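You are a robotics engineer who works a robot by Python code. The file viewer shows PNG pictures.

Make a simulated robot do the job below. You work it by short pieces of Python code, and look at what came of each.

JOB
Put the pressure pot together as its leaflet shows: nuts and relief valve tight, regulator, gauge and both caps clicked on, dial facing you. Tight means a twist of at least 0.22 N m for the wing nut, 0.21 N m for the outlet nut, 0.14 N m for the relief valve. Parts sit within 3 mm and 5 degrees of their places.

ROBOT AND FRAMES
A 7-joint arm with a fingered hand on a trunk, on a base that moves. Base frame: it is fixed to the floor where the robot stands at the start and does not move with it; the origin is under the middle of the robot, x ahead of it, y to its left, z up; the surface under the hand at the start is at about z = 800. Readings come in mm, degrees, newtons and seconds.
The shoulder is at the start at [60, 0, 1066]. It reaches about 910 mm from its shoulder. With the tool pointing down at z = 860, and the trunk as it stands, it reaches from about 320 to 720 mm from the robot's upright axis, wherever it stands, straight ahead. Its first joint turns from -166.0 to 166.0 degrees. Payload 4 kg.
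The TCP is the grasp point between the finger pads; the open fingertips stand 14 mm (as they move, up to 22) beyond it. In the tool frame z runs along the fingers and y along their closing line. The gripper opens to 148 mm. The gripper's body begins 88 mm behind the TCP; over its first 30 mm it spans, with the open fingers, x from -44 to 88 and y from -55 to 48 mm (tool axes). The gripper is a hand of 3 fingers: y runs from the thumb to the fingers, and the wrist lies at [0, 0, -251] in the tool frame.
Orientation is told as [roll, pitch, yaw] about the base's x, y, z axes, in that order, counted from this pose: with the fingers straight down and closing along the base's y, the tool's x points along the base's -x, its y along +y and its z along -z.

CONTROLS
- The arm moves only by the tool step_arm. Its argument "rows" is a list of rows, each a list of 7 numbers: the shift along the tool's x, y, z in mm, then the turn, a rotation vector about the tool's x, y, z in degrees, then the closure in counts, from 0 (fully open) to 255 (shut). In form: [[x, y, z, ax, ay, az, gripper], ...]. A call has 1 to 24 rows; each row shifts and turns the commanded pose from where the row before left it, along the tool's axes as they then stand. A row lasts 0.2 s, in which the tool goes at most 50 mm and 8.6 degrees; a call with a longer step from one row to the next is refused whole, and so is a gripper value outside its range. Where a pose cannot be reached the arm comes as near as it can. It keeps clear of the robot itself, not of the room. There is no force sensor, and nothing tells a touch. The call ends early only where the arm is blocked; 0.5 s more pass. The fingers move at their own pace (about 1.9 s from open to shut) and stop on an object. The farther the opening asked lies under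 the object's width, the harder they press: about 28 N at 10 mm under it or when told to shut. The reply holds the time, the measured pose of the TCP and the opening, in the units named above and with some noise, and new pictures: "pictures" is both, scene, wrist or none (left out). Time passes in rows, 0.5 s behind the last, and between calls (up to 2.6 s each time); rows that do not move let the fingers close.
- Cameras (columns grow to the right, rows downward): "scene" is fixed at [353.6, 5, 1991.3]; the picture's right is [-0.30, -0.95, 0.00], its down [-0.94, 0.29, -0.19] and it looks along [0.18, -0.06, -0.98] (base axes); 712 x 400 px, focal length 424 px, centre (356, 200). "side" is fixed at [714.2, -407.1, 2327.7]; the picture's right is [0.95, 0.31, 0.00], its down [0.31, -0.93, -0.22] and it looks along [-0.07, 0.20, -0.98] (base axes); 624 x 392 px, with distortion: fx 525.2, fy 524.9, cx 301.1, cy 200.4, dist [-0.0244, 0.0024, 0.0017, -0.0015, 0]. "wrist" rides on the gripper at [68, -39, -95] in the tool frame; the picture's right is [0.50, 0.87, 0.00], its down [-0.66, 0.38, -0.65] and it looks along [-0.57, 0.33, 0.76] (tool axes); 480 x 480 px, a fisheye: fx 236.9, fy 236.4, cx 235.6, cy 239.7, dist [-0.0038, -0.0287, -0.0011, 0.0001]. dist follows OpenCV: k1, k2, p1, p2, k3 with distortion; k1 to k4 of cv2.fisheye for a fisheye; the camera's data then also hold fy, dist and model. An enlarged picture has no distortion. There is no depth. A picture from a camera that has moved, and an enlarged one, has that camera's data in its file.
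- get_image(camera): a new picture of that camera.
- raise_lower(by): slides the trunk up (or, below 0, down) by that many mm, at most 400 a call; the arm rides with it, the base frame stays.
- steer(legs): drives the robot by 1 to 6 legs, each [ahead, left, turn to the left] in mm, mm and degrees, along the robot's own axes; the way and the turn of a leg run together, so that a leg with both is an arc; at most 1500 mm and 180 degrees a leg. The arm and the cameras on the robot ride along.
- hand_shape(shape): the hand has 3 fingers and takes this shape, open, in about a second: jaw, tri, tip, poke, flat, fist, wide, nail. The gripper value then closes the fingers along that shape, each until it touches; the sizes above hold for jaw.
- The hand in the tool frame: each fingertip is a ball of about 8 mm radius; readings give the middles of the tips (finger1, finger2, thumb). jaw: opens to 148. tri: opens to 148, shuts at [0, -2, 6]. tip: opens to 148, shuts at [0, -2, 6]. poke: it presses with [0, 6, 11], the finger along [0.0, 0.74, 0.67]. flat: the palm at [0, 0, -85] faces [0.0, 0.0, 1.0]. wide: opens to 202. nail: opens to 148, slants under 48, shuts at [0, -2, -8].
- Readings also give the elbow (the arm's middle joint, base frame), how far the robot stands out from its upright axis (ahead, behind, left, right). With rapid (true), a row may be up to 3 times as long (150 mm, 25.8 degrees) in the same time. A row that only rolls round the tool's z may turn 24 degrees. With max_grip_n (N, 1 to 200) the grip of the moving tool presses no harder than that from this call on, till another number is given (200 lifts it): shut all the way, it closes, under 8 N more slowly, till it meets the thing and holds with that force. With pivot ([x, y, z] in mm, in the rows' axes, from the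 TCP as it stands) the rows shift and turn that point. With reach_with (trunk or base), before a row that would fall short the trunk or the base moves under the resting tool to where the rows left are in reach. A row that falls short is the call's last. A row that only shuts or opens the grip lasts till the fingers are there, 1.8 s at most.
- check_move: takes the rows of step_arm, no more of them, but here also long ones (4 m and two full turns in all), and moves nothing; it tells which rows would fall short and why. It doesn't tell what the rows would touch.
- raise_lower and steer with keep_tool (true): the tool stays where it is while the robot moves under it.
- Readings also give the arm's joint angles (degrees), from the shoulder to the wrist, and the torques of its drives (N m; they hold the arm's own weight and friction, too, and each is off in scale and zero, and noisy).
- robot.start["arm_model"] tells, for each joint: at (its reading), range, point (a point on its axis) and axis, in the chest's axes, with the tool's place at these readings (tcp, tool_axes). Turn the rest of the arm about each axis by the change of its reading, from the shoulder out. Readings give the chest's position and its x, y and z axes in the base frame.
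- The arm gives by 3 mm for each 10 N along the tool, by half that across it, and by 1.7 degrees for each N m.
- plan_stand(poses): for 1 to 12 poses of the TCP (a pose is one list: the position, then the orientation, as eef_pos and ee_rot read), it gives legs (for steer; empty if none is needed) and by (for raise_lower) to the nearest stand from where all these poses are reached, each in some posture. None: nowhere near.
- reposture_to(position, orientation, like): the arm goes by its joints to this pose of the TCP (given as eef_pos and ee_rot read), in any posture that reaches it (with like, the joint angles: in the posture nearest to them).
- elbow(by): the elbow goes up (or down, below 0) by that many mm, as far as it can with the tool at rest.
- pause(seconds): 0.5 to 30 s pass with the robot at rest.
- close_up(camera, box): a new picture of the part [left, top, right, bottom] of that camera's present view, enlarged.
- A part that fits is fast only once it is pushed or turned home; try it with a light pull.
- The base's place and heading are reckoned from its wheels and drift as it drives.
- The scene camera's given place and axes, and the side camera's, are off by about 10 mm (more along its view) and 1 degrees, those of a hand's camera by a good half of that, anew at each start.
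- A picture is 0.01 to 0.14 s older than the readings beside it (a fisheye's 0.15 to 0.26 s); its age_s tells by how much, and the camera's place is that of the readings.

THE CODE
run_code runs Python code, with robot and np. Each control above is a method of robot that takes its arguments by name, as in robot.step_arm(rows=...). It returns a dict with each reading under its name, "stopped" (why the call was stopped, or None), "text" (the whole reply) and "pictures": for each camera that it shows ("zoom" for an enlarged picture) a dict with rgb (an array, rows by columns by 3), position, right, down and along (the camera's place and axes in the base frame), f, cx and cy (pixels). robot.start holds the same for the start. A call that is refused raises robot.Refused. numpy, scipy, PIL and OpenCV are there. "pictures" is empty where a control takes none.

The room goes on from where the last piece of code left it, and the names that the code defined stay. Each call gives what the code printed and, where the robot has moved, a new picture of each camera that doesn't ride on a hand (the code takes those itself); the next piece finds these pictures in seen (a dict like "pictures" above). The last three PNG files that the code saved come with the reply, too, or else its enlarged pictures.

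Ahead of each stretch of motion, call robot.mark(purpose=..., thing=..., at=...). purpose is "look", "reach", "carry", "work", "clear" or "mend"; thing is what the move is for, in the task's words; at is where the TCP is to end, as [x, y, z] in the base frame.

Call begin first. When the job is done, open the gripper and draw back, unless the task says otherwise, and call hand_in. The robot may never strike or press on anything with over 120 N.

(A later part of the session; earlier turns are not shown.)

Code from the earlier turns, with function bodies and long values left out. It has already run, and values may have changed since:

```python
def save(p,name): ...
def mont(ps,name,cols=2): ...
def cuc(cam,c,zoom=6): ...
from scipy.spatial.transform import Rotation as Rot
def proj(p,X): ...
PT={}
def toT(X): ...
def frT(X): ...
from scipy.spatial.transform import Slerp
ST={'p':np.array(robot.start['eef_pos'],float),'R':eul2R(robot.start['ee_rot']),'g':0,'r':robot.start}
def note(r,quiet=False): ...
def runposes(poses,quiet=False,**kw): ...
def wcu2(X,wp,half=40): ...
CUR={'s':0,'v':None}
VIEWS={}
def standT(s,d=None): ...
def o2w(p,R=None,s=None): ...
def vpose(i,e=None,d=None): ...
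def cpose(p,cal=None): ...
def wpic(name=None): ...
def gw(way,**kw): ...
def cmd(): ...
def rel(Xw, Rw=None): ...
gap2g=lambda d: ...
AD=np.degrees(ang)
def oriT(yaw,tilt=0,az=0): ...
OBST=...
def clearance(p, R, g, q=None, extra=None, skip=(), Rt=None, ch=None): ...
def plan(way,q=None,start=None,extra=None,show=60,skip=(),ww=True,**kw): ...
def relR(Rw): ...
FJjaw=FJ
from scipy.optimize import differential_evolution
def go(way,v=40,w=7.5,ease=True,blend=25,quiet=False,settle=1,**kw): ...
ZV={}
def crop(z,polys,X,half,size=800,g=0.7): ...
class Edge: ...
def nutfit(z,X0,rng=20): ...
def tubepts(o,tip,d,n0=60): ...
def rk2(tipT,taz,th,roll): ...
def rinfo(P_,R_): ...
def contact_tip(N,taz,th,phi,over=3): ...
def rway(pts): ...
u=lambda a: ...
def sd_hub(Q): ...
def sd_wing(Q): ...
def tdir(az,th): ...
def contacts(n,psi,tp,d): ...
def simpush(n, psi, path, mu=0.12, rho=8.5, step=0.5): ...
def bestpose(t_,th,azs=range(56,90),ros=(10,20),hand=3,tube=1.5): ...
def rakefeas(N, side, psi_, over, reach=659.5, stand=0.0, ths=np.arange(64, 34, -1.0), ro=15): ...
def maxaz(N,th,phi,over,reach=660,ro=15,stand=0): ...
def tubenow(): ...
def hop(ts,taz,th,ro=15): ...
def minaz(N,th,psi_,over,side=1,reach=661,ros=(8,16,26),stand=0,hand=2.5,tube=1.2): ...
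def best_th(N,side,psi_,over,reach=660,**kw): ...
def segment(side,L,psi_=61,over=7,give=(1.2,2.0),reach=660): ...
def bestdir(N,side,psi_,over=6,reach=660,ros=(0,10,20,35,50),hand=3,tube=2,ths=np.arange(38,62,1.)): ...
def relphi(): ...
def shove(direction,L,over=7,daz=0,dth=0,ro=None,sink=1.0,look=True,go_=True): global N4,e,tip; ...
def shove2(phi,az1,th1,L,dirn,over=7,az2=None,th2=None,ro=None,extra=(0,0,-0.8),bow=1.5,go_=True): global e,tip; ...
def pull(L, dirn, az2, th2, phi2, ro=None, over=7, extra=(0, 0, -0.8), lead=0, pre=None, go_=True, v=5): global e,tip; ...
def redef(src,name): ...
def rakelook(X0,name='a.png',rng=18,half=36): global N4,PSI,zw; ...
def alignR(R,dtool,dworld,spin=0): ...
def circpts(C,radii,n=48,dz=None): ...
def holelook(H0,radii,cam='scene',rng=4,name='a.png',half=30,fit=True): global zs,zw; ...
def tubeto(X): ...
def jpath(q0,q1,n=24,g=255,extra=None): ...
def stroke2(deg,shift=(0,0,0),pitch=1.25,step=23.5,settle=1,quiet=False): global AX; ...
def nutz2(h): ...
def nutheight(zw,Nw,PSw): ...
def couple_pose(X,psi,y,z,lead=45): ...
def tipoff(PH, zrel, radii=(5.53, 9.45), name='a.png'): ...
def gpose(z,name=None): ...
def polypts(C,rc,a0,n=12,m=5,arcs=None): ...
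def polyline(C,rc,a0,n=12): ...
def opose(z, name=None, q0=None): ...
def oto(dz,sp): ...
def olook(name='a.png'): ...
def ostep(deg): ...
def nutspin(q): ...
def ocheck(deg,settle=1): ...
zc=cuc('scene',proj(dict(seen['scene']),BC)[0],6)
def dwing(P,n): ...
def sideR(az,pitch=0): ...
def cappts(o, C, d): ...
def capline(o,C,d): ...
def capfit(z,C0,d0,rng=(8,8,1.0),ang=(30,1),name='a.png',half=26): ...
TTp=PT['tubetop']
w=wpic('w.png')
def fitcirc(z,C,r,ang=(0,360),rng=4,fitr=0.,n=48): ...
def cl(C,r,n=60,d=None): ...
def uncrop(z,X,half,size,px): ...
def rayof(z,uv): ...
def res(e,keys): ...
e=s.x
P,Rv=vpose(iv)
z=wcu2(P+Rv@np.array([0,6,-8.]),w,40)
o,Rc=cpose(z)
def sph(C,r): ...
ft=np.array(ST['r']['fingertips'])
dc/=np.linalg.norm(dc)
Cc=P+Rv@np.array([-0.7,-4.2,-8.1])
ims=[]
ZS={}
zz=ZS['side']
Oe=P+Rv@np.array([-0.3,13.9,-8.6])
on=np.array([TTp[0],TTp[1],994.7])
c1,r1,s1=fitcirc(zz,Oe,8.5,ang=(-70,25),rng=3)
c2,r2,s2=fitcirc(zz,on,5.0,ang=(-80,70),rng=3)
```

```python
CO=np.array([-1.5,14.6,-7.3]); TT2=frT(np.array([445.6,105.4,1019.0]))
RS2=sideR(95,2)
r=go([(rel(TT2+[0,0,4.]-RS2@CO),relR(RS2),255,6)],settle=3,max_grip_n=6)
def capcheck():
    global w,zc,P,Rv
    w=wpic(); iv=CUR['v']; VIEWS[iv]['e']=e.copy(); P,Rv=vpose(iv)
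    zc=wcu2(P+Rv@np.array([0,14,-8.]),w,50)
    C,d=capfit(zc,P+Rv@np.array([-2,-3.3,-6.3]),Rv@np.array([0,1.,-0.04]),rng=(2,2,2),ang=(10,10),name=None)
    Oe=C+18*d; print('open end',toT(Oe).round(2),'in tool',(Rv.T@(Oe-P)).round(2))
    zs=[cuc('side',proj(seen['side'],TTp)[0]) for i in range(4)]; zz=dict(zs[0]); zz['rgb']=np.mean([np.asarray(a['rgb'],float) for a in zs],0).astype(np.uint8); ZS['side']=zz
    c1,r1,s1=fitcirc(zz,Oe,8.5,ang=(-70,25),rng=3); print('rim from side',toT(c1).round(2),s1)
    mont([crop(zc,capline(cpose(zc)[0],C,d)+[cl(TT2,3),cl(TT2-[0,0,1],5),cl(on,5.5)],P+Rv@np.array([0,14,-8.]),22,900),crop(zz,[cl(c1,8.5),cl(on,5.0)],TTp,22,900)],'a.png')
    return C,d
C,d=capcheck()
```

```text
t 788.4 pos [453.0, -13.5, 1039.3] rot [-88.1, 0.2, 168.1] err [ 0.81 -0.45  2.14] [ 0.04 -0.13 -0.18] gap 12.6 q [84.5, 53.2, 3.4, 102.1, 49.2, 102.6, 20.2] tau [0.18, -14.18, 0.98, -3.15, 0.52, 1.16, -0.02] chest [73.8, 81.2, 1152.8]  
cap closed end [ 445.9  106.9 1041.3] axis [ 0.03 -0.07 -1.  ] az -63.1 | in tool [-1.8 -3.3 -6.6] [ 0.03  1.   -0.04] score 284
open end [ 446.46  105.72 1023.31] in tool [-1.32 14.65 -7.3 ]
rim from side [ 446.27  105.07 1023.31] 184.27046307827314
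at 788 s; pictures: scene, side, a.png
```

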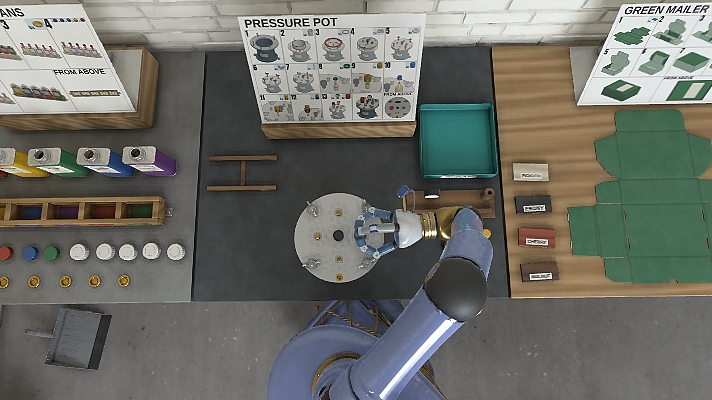

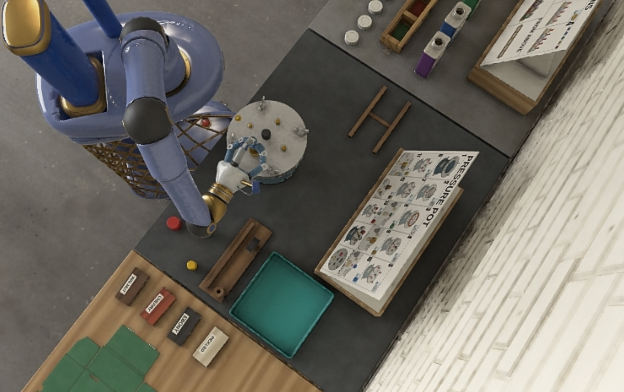

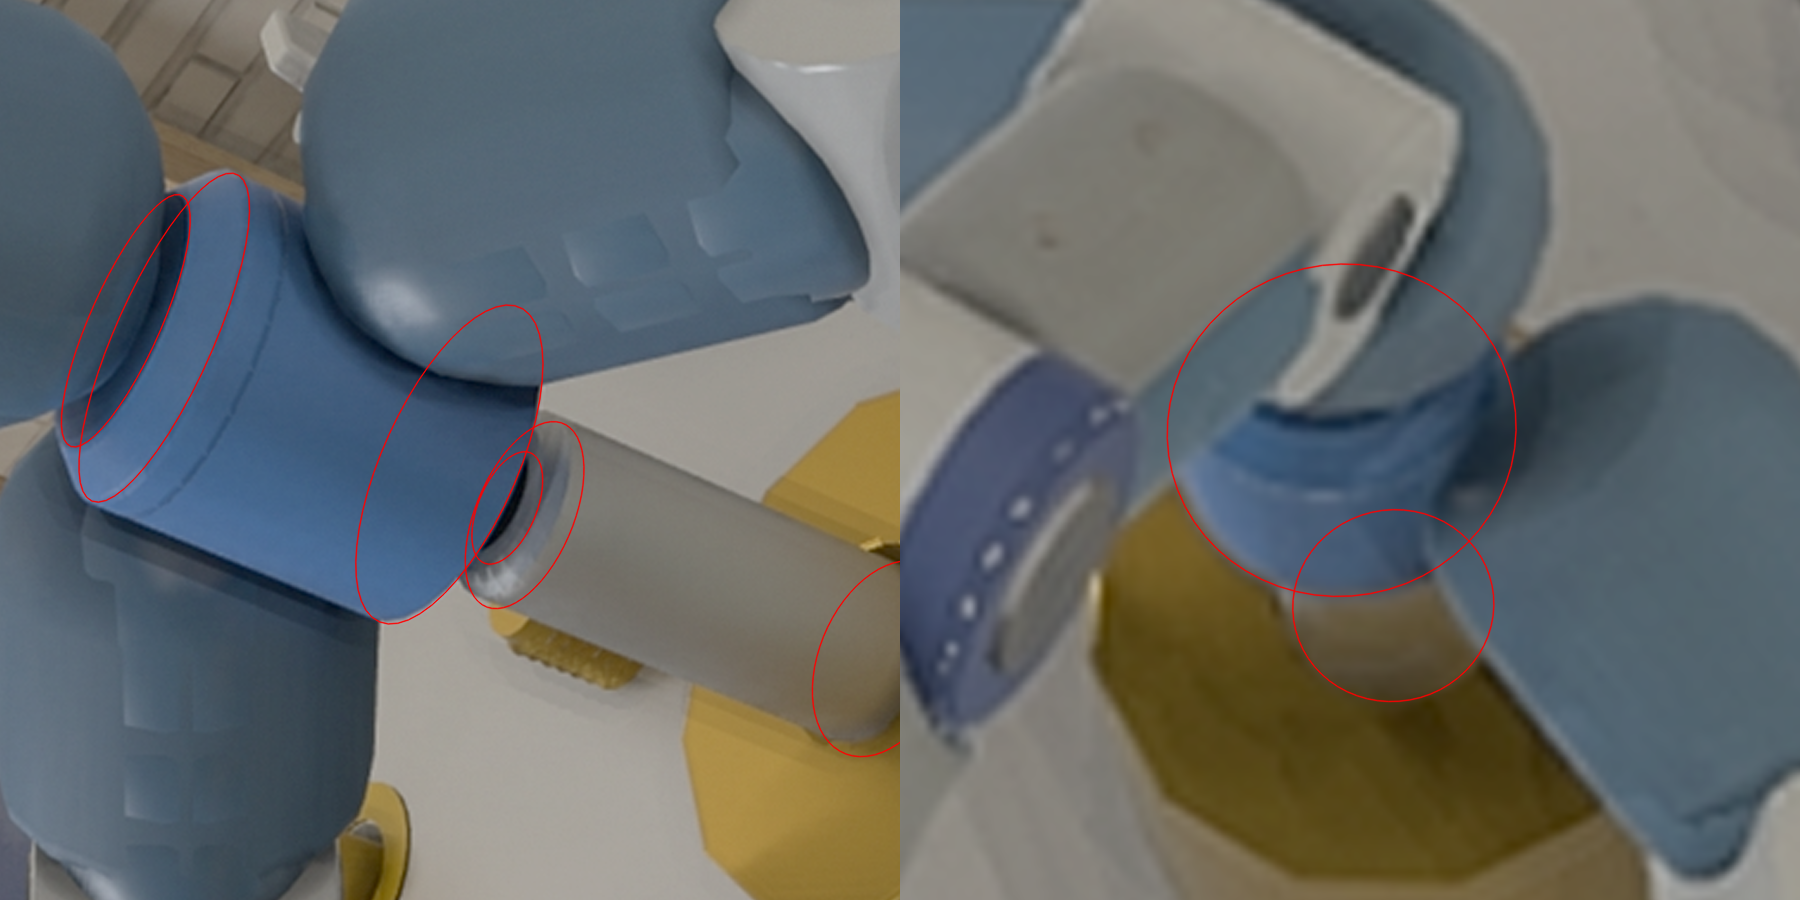

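```python
dv=standT(CUR['s'])[0].T@(frT(np.array([-0.45,0.1,0.]))-frT(np.zeros(3)))
p,R=ST['p'].copy(),ST['R'].copy()
r=runposes([(p+dv+[0,0,-k],R,255) for k in (1.5,4,6.5,8.5,10,10,10)],max_grip_n=6)
print(r['fingertips'])
C,d=capcheck()
save(w,'w.png')
```

```text
t 789.9 pos [452.4, -13.2, 1028.8] rot [-88.1, 0.2, 168.1] err [ 0.61 -0.38  1.64] [ 0.04 -0.13 -0.18] gap 12.7 q [84.4, 54.6, 3.3, 101.8, 49.0, 101.9, 19.3] tau [0.27, -14.3, 1.05, -2.85, 0.51, 1.17, -0.02] chest [73.7, 81.2, 1152.8]  
[[13.8, 6.3, -9.1], [-13.7, 6.9, -8.9], [-0.1, -10.6, -8.9]]
cap closed end [ 445.3  106.8 1030.9] axis [ 0.03 -0.07 -1.  ] az -69.0 | in tool [-1.7 -3.5 -6.9] [ 0.02  1.   -0.04] score 276
open end [ 445.78  105.61 1012.99] in tool [-1.36 14.48 -7.53]
rim from side [ 445.12  105.28 1012.99] 187.86422457824096
at 790 s; pictures: scene, side, a.png, w.png
```

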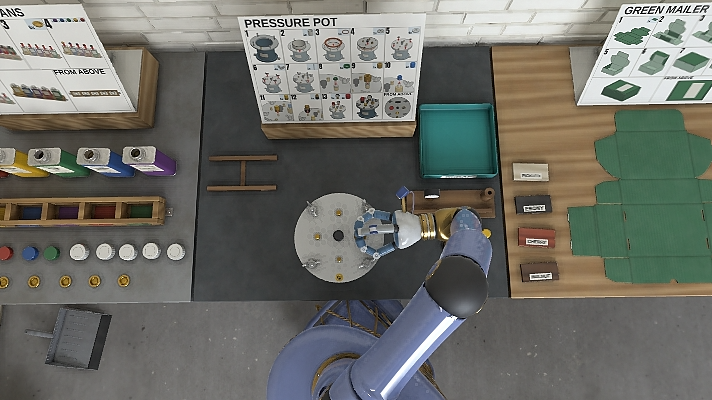

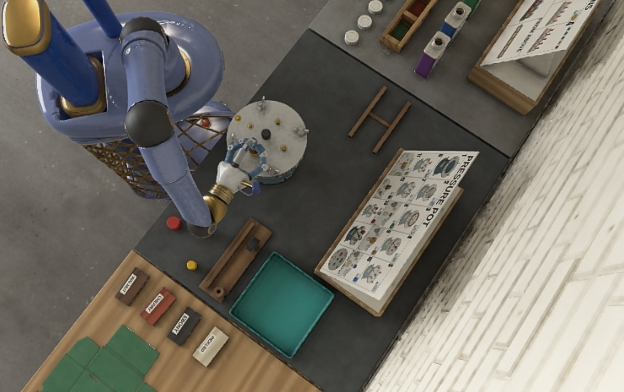

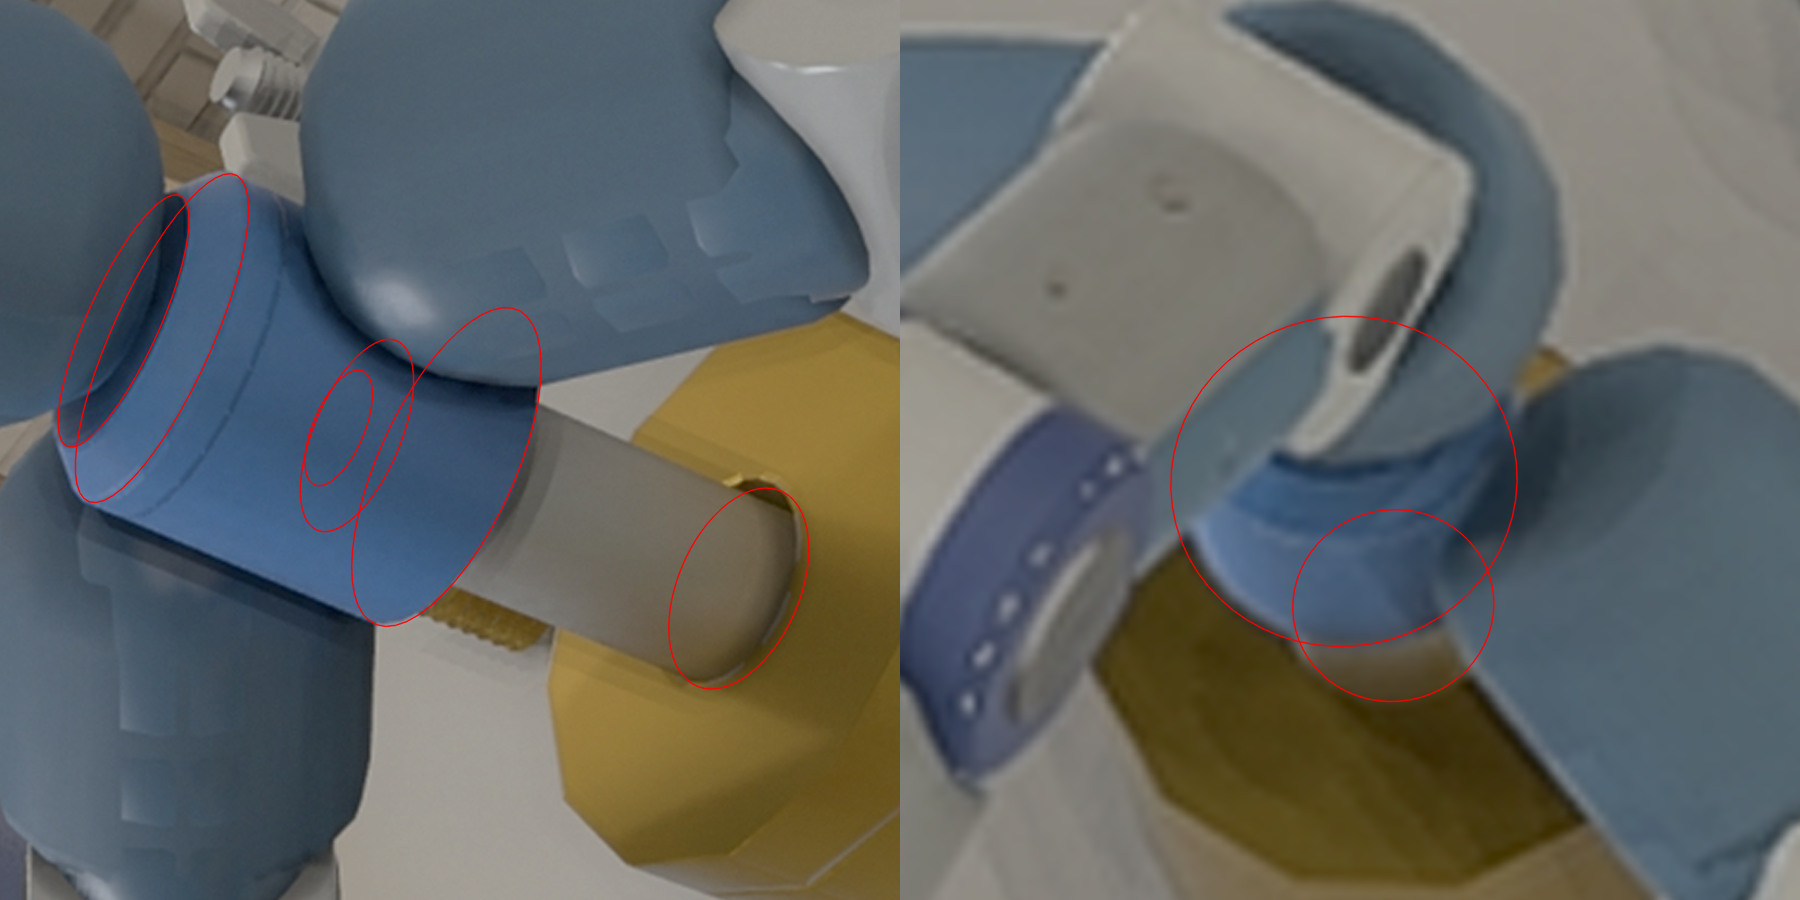

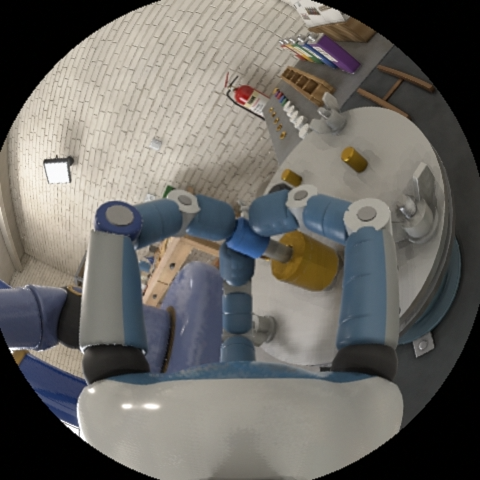

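```python
P,Rv=vpose(CUR['v'])
for g_ in (13,22,26,30): print(g_,{k:v for k,v in clearance(P,Rv,gap2g(g_),None,None,skip=('tube',)).items() if v[0]<30})
Pc,Rc_=o2w(ST['p'],ST['R'])
RT=oriT(235)
sl=Slerp([0,1],Rot.from_matrix([Rc_,RT])); print(np.degrees(np.linalg.norm(Rot.from_matrix(Rc_.T@RT).as_rotvec())))
T0=np.array([TT2[0],TT2[1],1056.])
way=[(Pc+[0,0,4],Rc_,gap2g(28),3),(Pc+[0,0,30],Rc_,gap2g(36),15),(T0+[0,0,12],sl([0.5]).as_matrix()[0],gap2g(50),30),(T0,RT,gap2g(60),30)]
OB_=OBST['tube']
OBST['cap']=lambda P:np.linalg.norm(np.maximum(np.stack([np.hypot(P[:,0]-445.6,P[:,1]-105.4)-8.5,P[:,2]-1031,1005-P[:,2]],1),0),axis=1)
ps,Q=plan(way,start=(ST['p'],ST['R'],gap2g(24)),show=40)
for i,(p_,R_,g_) in enumerate(ps): print(i,toT(o2w(p_,R_)[0]).round(0),clearance(*o2w(p_,R_),g_)['cap'],Q[i].round())
mont([ZV['rv'],ZV['rc'],ZV['ga']],'a.png',3)
```

```text
13 {'pot': (28.9, 'f2link'), 'studs': (16.5, 'f1link'), 'wings': (9.8, 'f2link'), 'on': (11.8, 'f2link')}
22 {'pot': (28.8, 'f2link'), 'studs': (14.5, 'f1link'), 'wings': (7.9, 'f2link'), 'on': (11.6, 'f2link')}
26 {'pot': (28.7, 'f2link'), 'studs': (13.3, 'f1link'), 'wings': (7.1, 'f2link'), 'on': (11.6, 'f2link')}
30 {'pot': (28.2, 'f2link'), 'studs': (12.1, 'f1link'), 'wings': (6.4, 'f2link'), 'on': (11.6, 'f2link')}
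98.7044108431057
rows 18 q end [ 38.   7. -14. 123.   2.  51.  27.] qmin [ 38.   7. -14. 102.   2.  51.  13.] qmax [ 84.  55.   2. 123.  50. 105.  27.] {}
0 [  350.   298. -1029.] (2009.4, 'palm') [ 84.  55.   2. 102.  49. 102.  19.]
1 [  350.   298. -1034.] (2014.9, 'palm') [ 83.  54.   1. 102.  50. 103.  19.]
2 [  350.   298. -1047.] (2027.4, 'palm') [ 82.  52.   1. 103.  50. 104.  20.]
3 [  350.   298. -1057.] (2037.8, 'f2link') [ 81.  50.  -1. 103.  50. 105.  20.]
4 [  348.   299. -1059.] (2042.9, 'f2link') [ 79.  46.  -2. 102.  48. 103.  18.]
5 [  347.   300. -1061.] (2045.5, 'f2link') [ 76.  43.  -4. 102.  45. 101.  17.]
6 [  346.   301. -1062.] (2048.3, 'f2link') [ 74.  40.  -5. 102.  43.  98.  16.]
7 [  345.   302. -1064.] (2051.7, 'f2link') [ 71.  37.  -6. 102.  40.  96.  15.]
8 [  344.   303. -1065.] (2055.7, 'f2link') [ 69.  33.  -8. 102.  37.  92.  14.]
9 [  343.   304. -1067.] (2055.3, 'f2tip') [ 66.  30.  -9. 103.  34.  89.  14.]
10 [  342.   305. -1067.] (2056.4, 'f2tip') [ 62.  27. -10. 105.  31.  85.  13.]
11 [  342.   305. -1066.] (2056.1, 'f2tip') [ 59.  23. -11. 107.  28.  80.  13.]
12 [  342.   305. -1064.] (2056.3, 'f2tip') [ 55.  20. -12. 109.  25.  75.  14.]
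13 [  342.   305. -1062.] (2056.8, 'f2tip') [ 52.  17. -13. 112.  21.  70.  15.]
14 [  342.   305. -1060.] (2057.9, 'f2tip') [ 48.  14. -13. 115.  17.  64.  17.]
15 [  342.   305. -1059.] (2059.3, 'f2tip') [ 44.  11. -14. 118.  12.  59.  20.]
16 [  342.   305. -1057.] (2057.8, 'thtip') [ 40.   8. -14. 121.   5.  53.  25.]
17 [  342.   305. -1056.] (2055.1, 'thtip') [ 38.   7. -14. 123.   2.  51.  27.]
at 790 s; pictures: a.png
```

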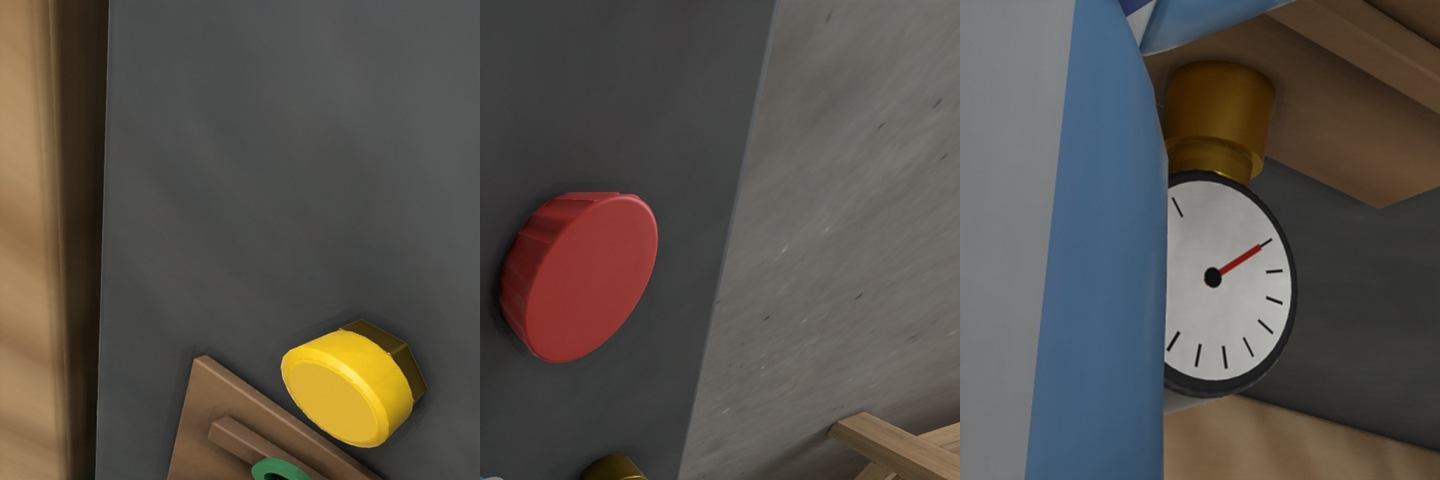

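```python
print(AD)
import types
G_=globals(); used={}
def names(co):
    s=set(co.co_names)
    for c in co.co_consts:
        if isinstance(c,types.CodeType): s|=names(c)
    return s
for n,f in list(G_.items()):
    if isinstance(f,types.FunctionType):
        for x in names(f.__code__):
            if x in G_ and not isinstance(G_[x],(types.FunctionType,types.ModuleType,type)): used.setdefault(x,[]).append(n)
for k,v in sorted(used.items()): print(k,v[:8])
for k,f in OBST.items(): print(k,[x for x in names(f.__code__) if x in G_ and not isinstance(G_[x],(types.FunctionType,types.ModuleType,type))])
```

```text
17.014025132429154
AA ['fk']
AD ['oriT', 'yawT']
AM ['fk']
AP ['fk']
AX ['turn', 'stroke', 'couple_in', 'cturn', 'twist', 'backoff', 'nutdown', 'stroke2']
BAO ['addX', 'BA', 'fixview', 'reg']
BASE ['clear']
C3 ['res']
CAL ['cpose', 'BA']
CAMT ['cpose', 'BA']
CUR ['cu', 'o2w', 'w2o', 'newview', 'wpic', 'newstand', 'wlook', 'tipsW']
EL ['og']
EV ['og']
EXTRA ['BA']
F ['res']
G0 ['pitched']
GS ['gpose']
HP ['rakeopt', 'rakefix', 'rakegrid']
HP3 ['rinfo']
KT ['heldpose']
LEGS ['clear']
LEVEL ['BA']
LIDF ['wcheck', 'ncheck']
LIDZ ['dlid']
LM ['lidpolys', 'lidfit', 'lidobs']
LOG ['note']
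MAST ['clear']
MD ['BA', 'T3', 'addfix']
MS ['kind', 'BA', 'T3', 'addfix']
N4 ['rakeview', 'rakelook', 'hop', 'segment', 'relphi', 'shove', 'shove2', 'pull']
NIP ['dlid']
NSEG ['npose']
OBST ['clearance', 'rakeopt', 'rakefix', 'rakegrid', 'rinfo']
P ['capcheck']
PLAT ['clear']
POT ['clear', 'dlid']
POTA ['lidmove']
PSI ['rakelook', 'relphi', 'shove', 'shove2', 'pull']
PT ['BA', 'wobs', 'addfix', 'wlook', 'fixview', 'fobs', 'reg', 'scrW']
Q0 ['fk', 'plan']
QL ['track']
R0 ['eul2R', 'R2eul']
RAD ['wlook', 'lidobs', 'fobs', 'reg']
RC0 ['cpose', 'BA']
RC_ ['couple_in', 'couple_pose']
RO ['shove', 'shove2', 'pull']
RO2 ['oto']
RSEG ['rpose']
RT ['toT', 'frT']
Rc ['rz']
Rv ['capcheck']
SC ['lidmove']
SCEN ['standT', 'newstand']
SQ ['ex_studs']
ST ['mkrows', 'poses2rows', 'note', 'runposes', 'chk', 'newview', 'wpic', 'resync']
STAND ['BA', 'standT', 'newstand', 'locate']
Sw ['rinfo', 'bestdir']
T ['camR', 'addX', 'BA', 'frT', 'mkrows', 'poses2rows', 'note', 'tool_ray']
TB ['tubeH', 'rakepose', 'tubefit', 'rakeview', 'tipring', 'pitched', 'rakelook', 'rk2']
TIPC ['ex_tips']
TT ['tighten']
TT2 ['capcheck']
TTp ['capcheck']
U1 ['pinchpose']
UV ['res']
VIEWS ['BA', 'newview', 'vpose', 'ex_tips', 'rel', 'fixview', 'res', 'relR']
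WINGS ['dwing']
WN ['nutdepth']
Xp ['oto']
ZS ['capcheck']
_ss ['contacts']
_wa ['sd_wing']
_we ['sd_wing']
ang ['basepose']
cB ['toB', 'fromB']
c_ ['fromB']
dbg ['fobs']
e ['shove', 'shove2', 'pull', 'capcheck']
hB ['toB', 'fromB']
iv ['res']
lb ['minimize']
o ['capfit', 'holelook', 'fitcirc', 'sph']
on ['capcheck']
q_o ['oto']
q_w ['wcheck', 'washerdown', 'ncheck', 'nutdown']
robot ['cu', 'runposes', 'chk', 'wpic', 'repo', 'washerdown', 'scrW']
sc ['nutfit', 'capfit', 'holelook', 'nutheight', 'tipoff', 'opose', 'olook', 'fitcirc']
seen ['lidobs', 'fobs', 'locate', 'rakeview', 'rk', 'holelook', 'tipoff', 'capcheck']
sh ['bestst']
tip ['shove', 'shove2', 'pull']
ub ['minimize']
w ['capcheck']
x ['fitell', 'circ', 'BA', 'minimize', 'bestst', 'fitc', 'fixview', 'fitc2']
zc ['capcheck']
zs ['rk', 'holelook']
zw ['rk', 'rakelook', 'holelook']
table ['ZT']
wall []
box []
tent ['lg']
pot ['POT', 'LIDZ', 'NIP']
cans []
lbox []
tray []
gauge []
stand []
studs ['PT']
holder []
mailer []
reg ['PT']
sock []
tube []
wings ['WINGS']
on []
cap []
at 790 s; pictures: none, as the robot has not moved
```

```python
RT=Rot.from_euler('z',-AD,degrees=True).as_matrix(); print(toT(TTp),toT(PT['sBL']),toT(PT['reg']))
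RCAP=oriT(235)
sl=Slerp([0,1],Rot.from_matrix([Rc_,RCAP]))
way=[(Pc+[0,0,4],Rc_,gap2g(28),3),(Pc+[0,0,30],Rc_,gap2g(36),15),(T0+[0,0,12],sl([0.5]).as_matrix()[0],gap2g(50),30),(T0,RCAP,gap2g(60),30)]
ps,Q=plan(way,start=(ST['p'],ST['R'],gap2g(26)),show=40)
for i,(p_,R_,g_) in enumerate(ps): print(i,toT(o2w(p_,R_)[0]).round(0),clearance(*o2w(p_,R_),g_)['cap'],Q[i].round())
print(toT(Pc),toT(P))
```

```text
[ 446.02  105.46 1018.8 ] [513.64 222.98 985.54] [ 433.48 -136.52  849.8 ]
rows 18 q end [ 38.   7. -14. 123.   2.  51.  27.] qmin [ 38.   7. -14. 102.   2.  51.  13.] qmax [ 84.  55.   2. 123.  50. 105.  27.] {'pot': (29.4, 'f1link', 0), 'studs': (13.9, 'f1link', 0), 'tube': (5.3, 'f1tip', 0), 'wings': (6.8, 'f2link', 0), 'on': (13.2, 'f1link', 0), 'cap': (2.0, 'f2tip', 0)}
0 [ 445.  116. 1029.] (2.0, 'f2tip') [ 84.  55.   2. 102.  49. 102.  19.]
1 [ 445.  116. 1034.] (2.8, 'f2tip') [ 83.  54.   1. 102.  50. 103.  19.]
2 [ 445.  116. 1047.] (5.2, 'f2tip') [ 82.  52.   1. 103.  50. 104.  20.]
3 [ 445.  115. 1057.] (10.9, 'f2tip') [ 81.  50.  -1. 103.  50. 105.  20.]
4 [ 445.  114. 1059.] (12.2, 'f2tip') [ 79.  46.  -2. 102.  48. 103.  18.]
5 [ 445.  112. 1061.] (13.5, 'f2tip') [ 76.  43.  -4. 102.  45. 101.  17.]
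6 [ 445.  111. 1062.] (15.5, 'f2tip') [ 74.  40.  -5. 102.  43.  98.  16.]
7 [ 445.  109. 1064.] (18.1, 'f2tip') [ 71.  37.  -6. 102.  40.  96.  15.]
8 [ 445.  108. 1065.] (21.2, 'f2tip') [ 69.  33.  -8. 102.  37.  92.  14.]
9 [ 446.  106. 1067.] (14.5, 'f2tip') [ 66.  30.  -9. 103.  34.  89.  14.]
10 [ 446.  105. 1067.] (16.3, 'f2tip') [ 62.  27. -10. 105.  31.  85.  13.]
11 [ 446.  105. 1066.] (17.1, 'f2tip') [ 59.  23. -11. 107.  28.  80.  13.]
12 [ 446.  105. 1064.] (18.4, 'f2tip') [ 55.  20. -12. 109.  25.  75.  14.]
13 [ 446.  105. 1062.] (20.0, 'f2tip') [ 52.  17. -13. 112.  21.  70.  15.]
14 [ 446.  105. 1060.] (21.9, 'f2tip') [ 48.  14. -13. 115.  17.  64.  17.]
15 [ 446.  105. 1059.] (24.0, 'f2tip') [ 44.  11. -14. 118.  12.  59.  20.]
16 [ 446.  105. 1057.] (26.1, 'f2tip') [ 40.   8. -14. 121.   5.  53.  25.]
17 [ 446.  105. 1056.] (27.1, 'f1tip') [ 38.   7. -14. 123.   2.  51.  27.]
[ 444.78  115.75 1027.16] [ 446.42  113.7  1027.21]
at 790 s; pictures: none, as the robot has not moved
```

```python
robot.mark(purpose='reach',thing='blue cap',at=[float(TT2[0]),float(TT2[1]),1024.])
p,R=ST['p'].copy(),ST['R'].copy()
r=runposes([(p,R,gap2g(30))]*1,max_grip_n=200)
print(r['fingertips'])
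w=wpic(); VIEWS[CUR['v']]['e']=e.copy(); P,Rv=vpose(CUR['v']); z1=wcu2(P+Rv@np.array([0,14,-8.]),w,60); save(z1,'a.png')
```

```text
t 791.2 pos [452.4, -13.1, 1028.9] rot [-88.1, 0.2, 168.1] err [ 0.61 -0.28  1.74] [ 0.04 -0.13 -0.18] gap 29.9 q [84.4, 54.6, 3.3, 101.8, 49.0, 101.9, 19.3] tau [0.34, -13.81, 1.05, -3.22, 0.52, 1.2, -0.04] chest [73.7, 81.2, 1152.8]  
[[20.3, 11.2, -8.6], [-19.7, 12.4, -8.9], [-0.2, -23.3, -8.5]]
at 791 s; pictures: scene, side, a.png
```

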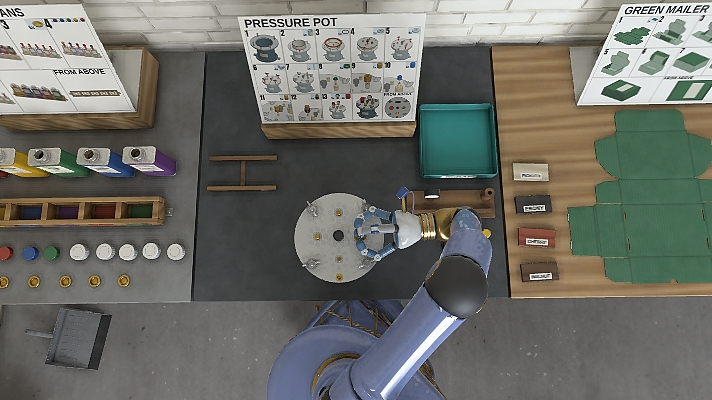

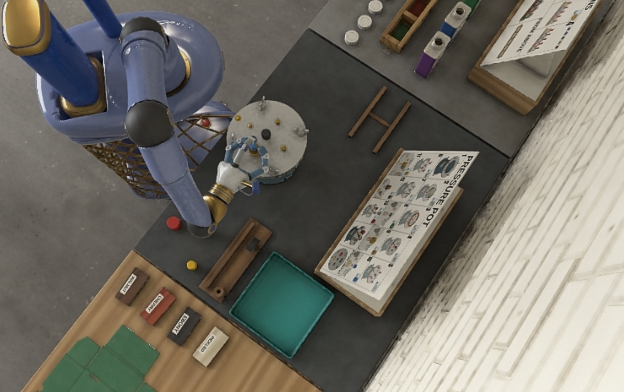

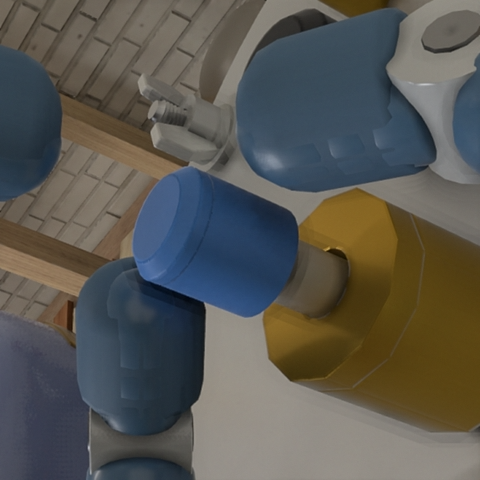

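```python
z1=wcu2(TT2+[0,0,-8],w,50)
o,_=cpose(z1)
def capz(z,X0,rng=(1.2,1.2,5)):
    E=Edge(z,1.0); d=np.array([0,0,-1.])
    def sc(q):
        C=X0+q[:3]; X,T=cappts(E.o,C,d); X2,T2=circpts(np.array([X0[0]+q[0],X0[1]+q[1],994.7+q[3]]),[5.53],30); return -E.sc(np.vstack([X,X2]),np.vstack([T,T2]))
    s=min((differential_evolution(sc,[(-x,x) for x in rng]+[(-1.5,1.5)],seed=k,popsize=25,maxiter=80,tol=3e-4,polish=False) for k in (1,2)),key=lambda s:s.fun); return X0+s.x[:3],s.x[3],-s.fun
C,dn,s=capz(z1,np.array([TT2[0],TT2[1],1024.])); print(toT(C).round(2),dn,s,'cap top over nut top',C[2]-994.7-dn)
mont([crop(z1,capline(o,C,np.array([0,0,-1.]))+[cl(np.array([C[0],C[1],994.7+dn]),5.53)],TT2+[0,0,-8],22,900)],'a.png',1)
```

```text
[ 446.21  104.41 1025.54] 1.3221693749715737 411.2438856195326 cap top over nut top 29.51864033755981
at 791 s; pictures: a.png
```

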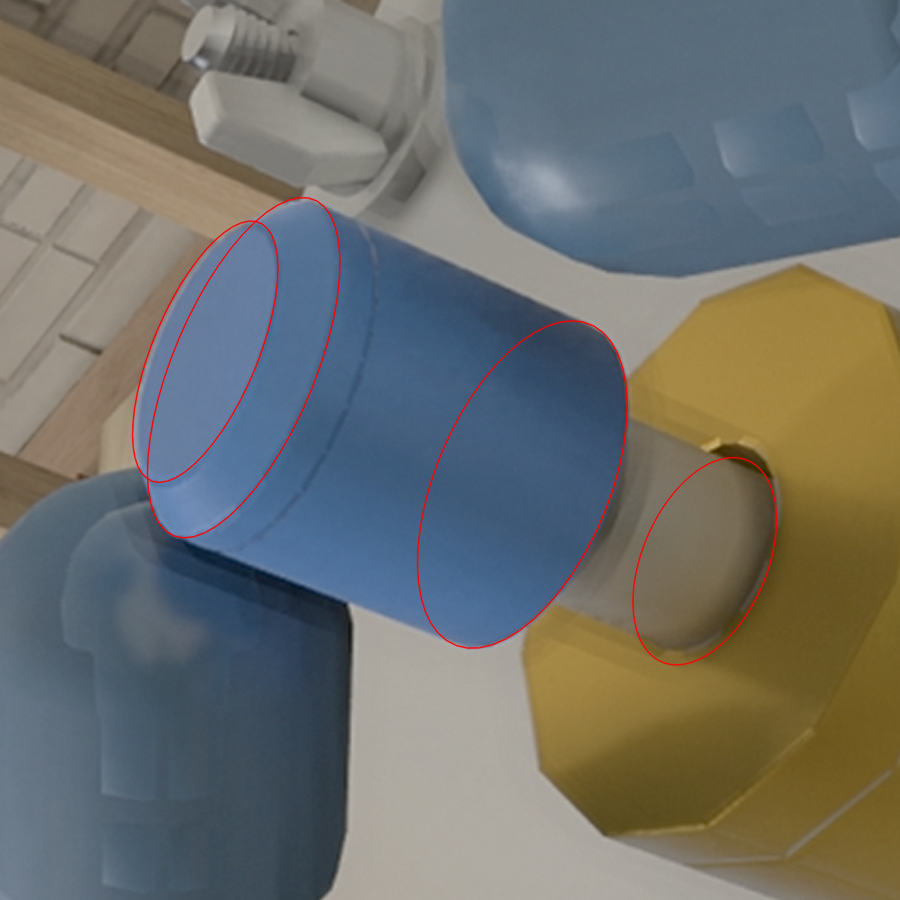

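```python
T0=np.array([TT2[0],TT2[1],1052.])
way=[(Pc+[0,0,26],Rc_,gap2g(40),15),(T0+[0,0,10],sl([0.5]).as_matrix()[0],gap2g(80),30),(T0,RCAP,gap2g(120),30)]
ps,Q=plan(way,show=40)
r=gw(way,settle=0)
r=robot.hand_shape(shape='jaw'); FJ=FJjaw; ST['g']=0; note(r)
w=wpic('w.png'); P,Rv=vpose(CUR['v']); print(toT(P))
z1=wcu2(TT2+[0,0,-6],w,45); o,_=cpose(z1)
C,dn,s=capz(z1,np.array([TT2[0],TT2[1],1025.]),rng=(3,3,2)); print(toT(C).round(2),dn,s,'cap top over nut top',C[2]-994.7-dn)
mont([crop(z1,capline(o,C,np.array([0,0,-1.]))+[cl(np.array([C[0],C[1],994.7+dn]),5.53)],TT2+[0,0,-8],25,900)],'a.png',1)
```

```text
rows 16 q end [ 39.   7. -13. 123.   2.  50.  27.] qmin [ 39.   7. -13. 102.   2.  50.  13.] qmax [ 84.  54.   2. 123.  50. 104.  27.] {'pot': (34.6, 'f1link', 0), 'studs': (17.0, 'f1link', 0), 'tube': (8.3, 'f1tip', 0), 'wings': (11.2, 'f2link', 0), 'on': (18.5, 'f1link', 0), 'cap': (4.7, 'f2tip', 0)}
t 794.9 pos [448.5, -23.1, 1054.3] rot [-0.2, 0.1, -141.8] err [-1.13 -0.12  2.3 ] [ 0.22  0.05 -0.28] gap 115.3 q [54.3, 7.0, 3.4, 122.6, -0.3, 50.5, 29.6] tau [0.24, -7.71, -0.2, -6.58, 0.11, 0.14, 0.0] chest [73.8, 81.2, 1153.1]  
t 795.8 pos [448.3, -22.9, 1054.3] rot [-0.2, 0.1, -141.9] err [-1.33  0.08  2.3 ] [ 0.22  0.05 -0.38] gap 147.1 q [54.3, 7.1, 3.4, 122.6, -0.3, 50.5, 29.6] tau [0.44, -7.7, -0.07, -6.42, 0.06, 0.02, -0.03] chest [73.7, 81.3, 1153.1]  
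[ 444.3  105.1 1054.3]
[ 444.06  104.97 1025.65] -0.8082621928946335 375.5402377418058 cap top over nut top 31.762972017070414
at 796 s; pictures: scene, side, w.png, a.png
```

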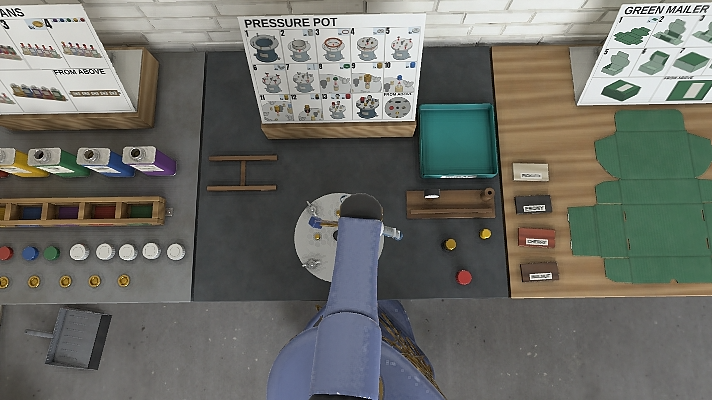

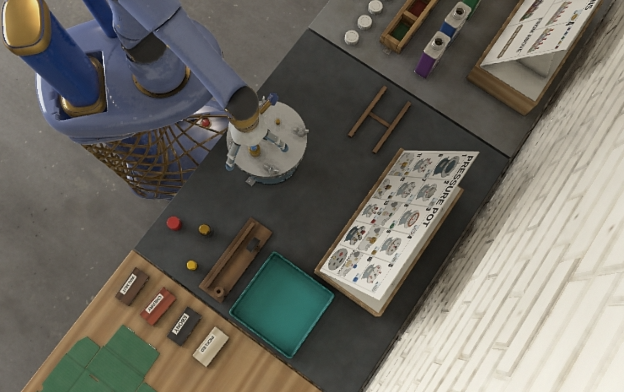

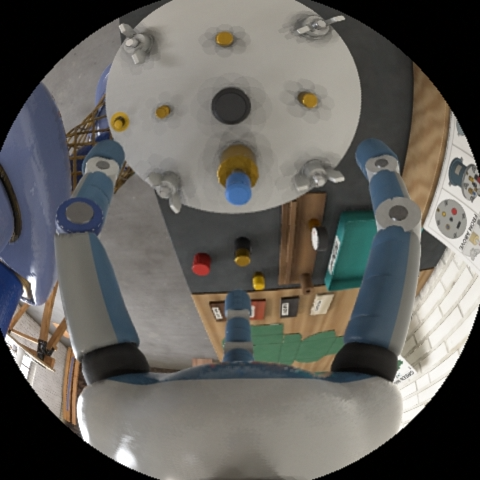

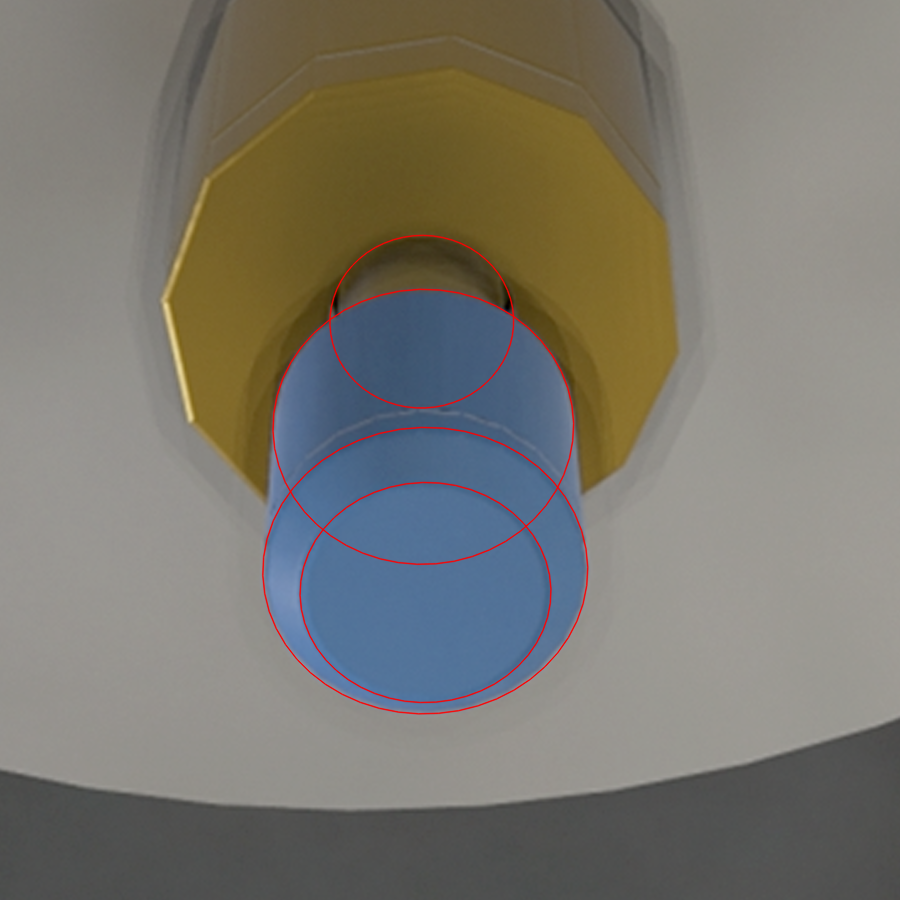

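```python
w_over=w; ZO={}
for k,X,h in (('V',PT['V'],40),('R',PT['R'],40),('G',PT['G'],40),('rv',frT([464,-240,820]),40),('rc',frT([345,-174,815]),40),('reg',PT['reg']-[0,0,25],40),('ga',frT([574,-93,835]),40)):
    ZO[k]=wcu2(X,w,h)
ZO['cap']=z1
mont([ZO[k] for k in ('V','R','G','rv','rc','reg','ga')],'b.png',4)
CAPC=C.copy()
robot.mark(purpose='reach',thing='blue cap',at=[float(C[0]),float(C[1]),1024.5])
pg=rel(np.array([C[0],C[1],1024.5])); R=ST['R'].copy()
r=go([(pg+[0,0,14],R,gap2g(60),5),(pg,R,gap2g(26),5)],settle=1)
r=runposes([(pg,R,gap2g(9))]*1,max_grip_n=200)
print(r['fingertips'])
w=wpic(); z2=wcu2(CAPC+[0,0,-12],w,45); save(z2,'a.png'); r_a=r
```

```text
t 797.8 pos [451.0, -23.2, 1021.4] rot [-0.2, 0.1, -141.9] err [ 1.63 -0.16 -0.8 ] [ 0.22  0.05 -0.38] gap 36.9 q [53.8, 10.3, 3.1, 124.9, -0.5, 45.0, 30.0] tau [0.32, -8.1, -0.1, -5.92, 0.06, 0.06, -0.01] chest [73.7, 81.3, 1153.1]  
t 799.1 pos [451.1, -22.9, 1021.4] rot [-0.2, 0.1, -141.9] err [ 1.73  0.14 -0.8 ] [ 0.22  0.05 -0.38] gap 15.0 q [53.8, 10.3, 3.1, 124.9, -0.5, 45.0, 30.0] tau [0.47, -8.02, -0.32, -5.95, -0.18, -0.09, 0.01] chest [73.7, 81.4, 1153.1]  
[[12.4, 5.9, 5.0], [-11.7, 6.6, 5.1], [-0.1, -12.1, 5.6]]
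at 799 s; pictures: scene, side, b.png, a.png
```

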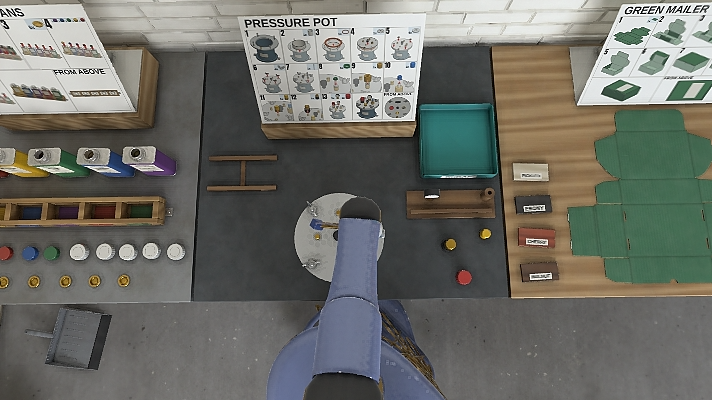

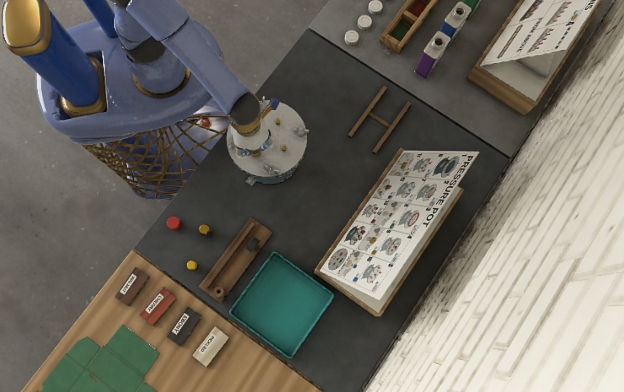

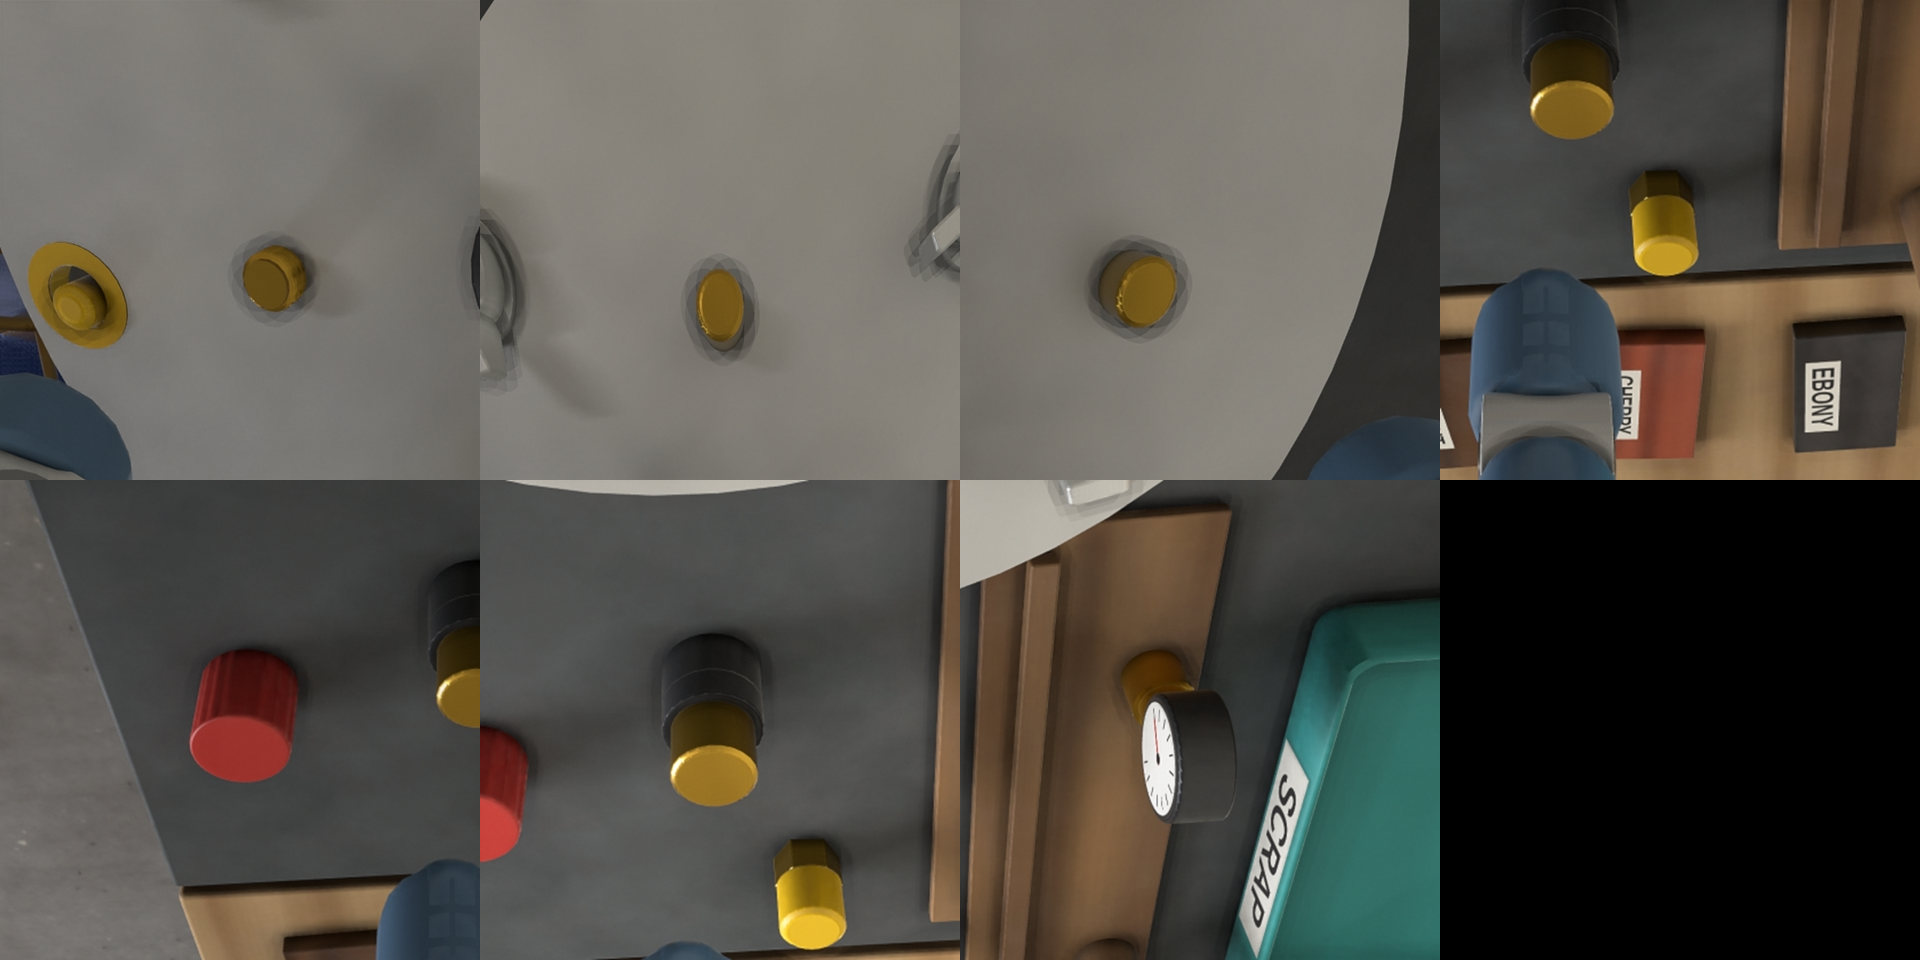

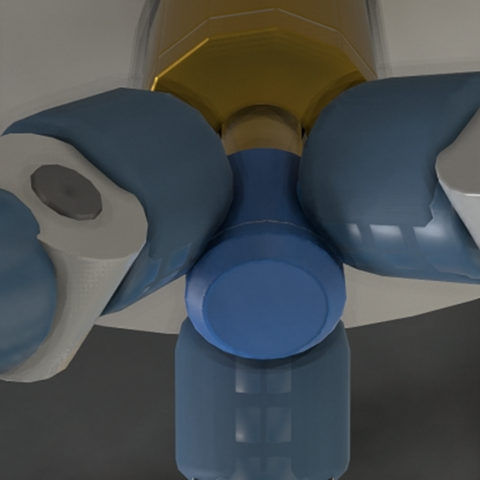

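```python
def capgap(z):
    P,Rv=vpose(z['view']); E=Edge(z,1.0); a0=np.arctan2(*(E.o-CAPC)[1::-1]); t=a0+np.radians(np.linspace(-22,22,15)); U=np.stack([np.cos(t),np.sin(t),0*t],1); T=np.stack([-np.sin(t),np.cos(t),0*t],1)
    t2=a0+np.radians(np.linspace(-60,60,21)); U2=np.stack([np.cos(t2),np.sin(t2),0*t2],1); T2=np.stack([-np.sin(t2),np.cos(t2),0*t2],1)
    Xt,Tt=circpts(np.zeros(3),[6.5],40); X0=np.array([P[0],P[1],0.])
    def sc(q): C=X0+[q[0],q[1],q[2]]; return -E.sc(np.vstack([C+Xt,C-[0,0,18]+8.5*U,C-[0,0,2]-8.5*U2]),np.vstack([Tt,T,T2]))
    q=min((differential_evolution(sc,[(-3,3),(-3,3),(1018,1030)],seed=k,popsize=25,maxiter=80,tol=3e-4,polish=False) for k in (1,2)),key=lambda s:s.fun).x; C=X0+q
    zz=np.arange(990,999,0.05); s=[E.sc(np.array([C[0],C[1],h])+5.3*U2,T2) for h in zz]; h=zz[np.argmax(s)]
    return C,h,crop(z,capline(E.o,C,np.array([0,0,-1.]))+[cl(np.array([C[0],C[1],h]),5.3)],np.array([C[0],C[1],1012]),22,620)
Ca,ha,ima=capgap(z2); print(toT(Ca).round(2),ha,Ca[2]-ha)
robot.mark(purpose='work',thing='blue cap',at=[float(C[0]),float(C[1]),1019.])
r=runposes([(pg+[0,0,-k],R,gap2g(9)) for k in (2,4,6,6,6)]); r_b=r
w=wpic(); z3=wcu2(CAPC+[0,0,-12],w,45); Cb,hb,imb=capgap(z3); print(toT(Cb).round(2),hb,Cb[2]-hb)
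mont([ima,imb],'a.png')
```

```text
[ 446.63  104.42 1024.59] 990.8499999999992 33.73663872912243
t 800.2 pos [449.9, -23.6, 1019.4] rot [-0.2, 0.1, -141.9] err [ 0.53 -0.56  3.2 ] [ 0.22  0.05 -0.38] gap 14.4 q [53.7, 10.7, 3.0, 125.1, -0.5, 44.3, 30.0] tau [0.63, -5.94, -0.52, -3.33, -0.29, 0.13, -0.01] chest [73.3, 81.5, 1153.2]  
[ 445.53  103.43 1023.8 ] 991.7999999999984 32.00349255565834
at 800 s; pictures: scene, side, a.png
```

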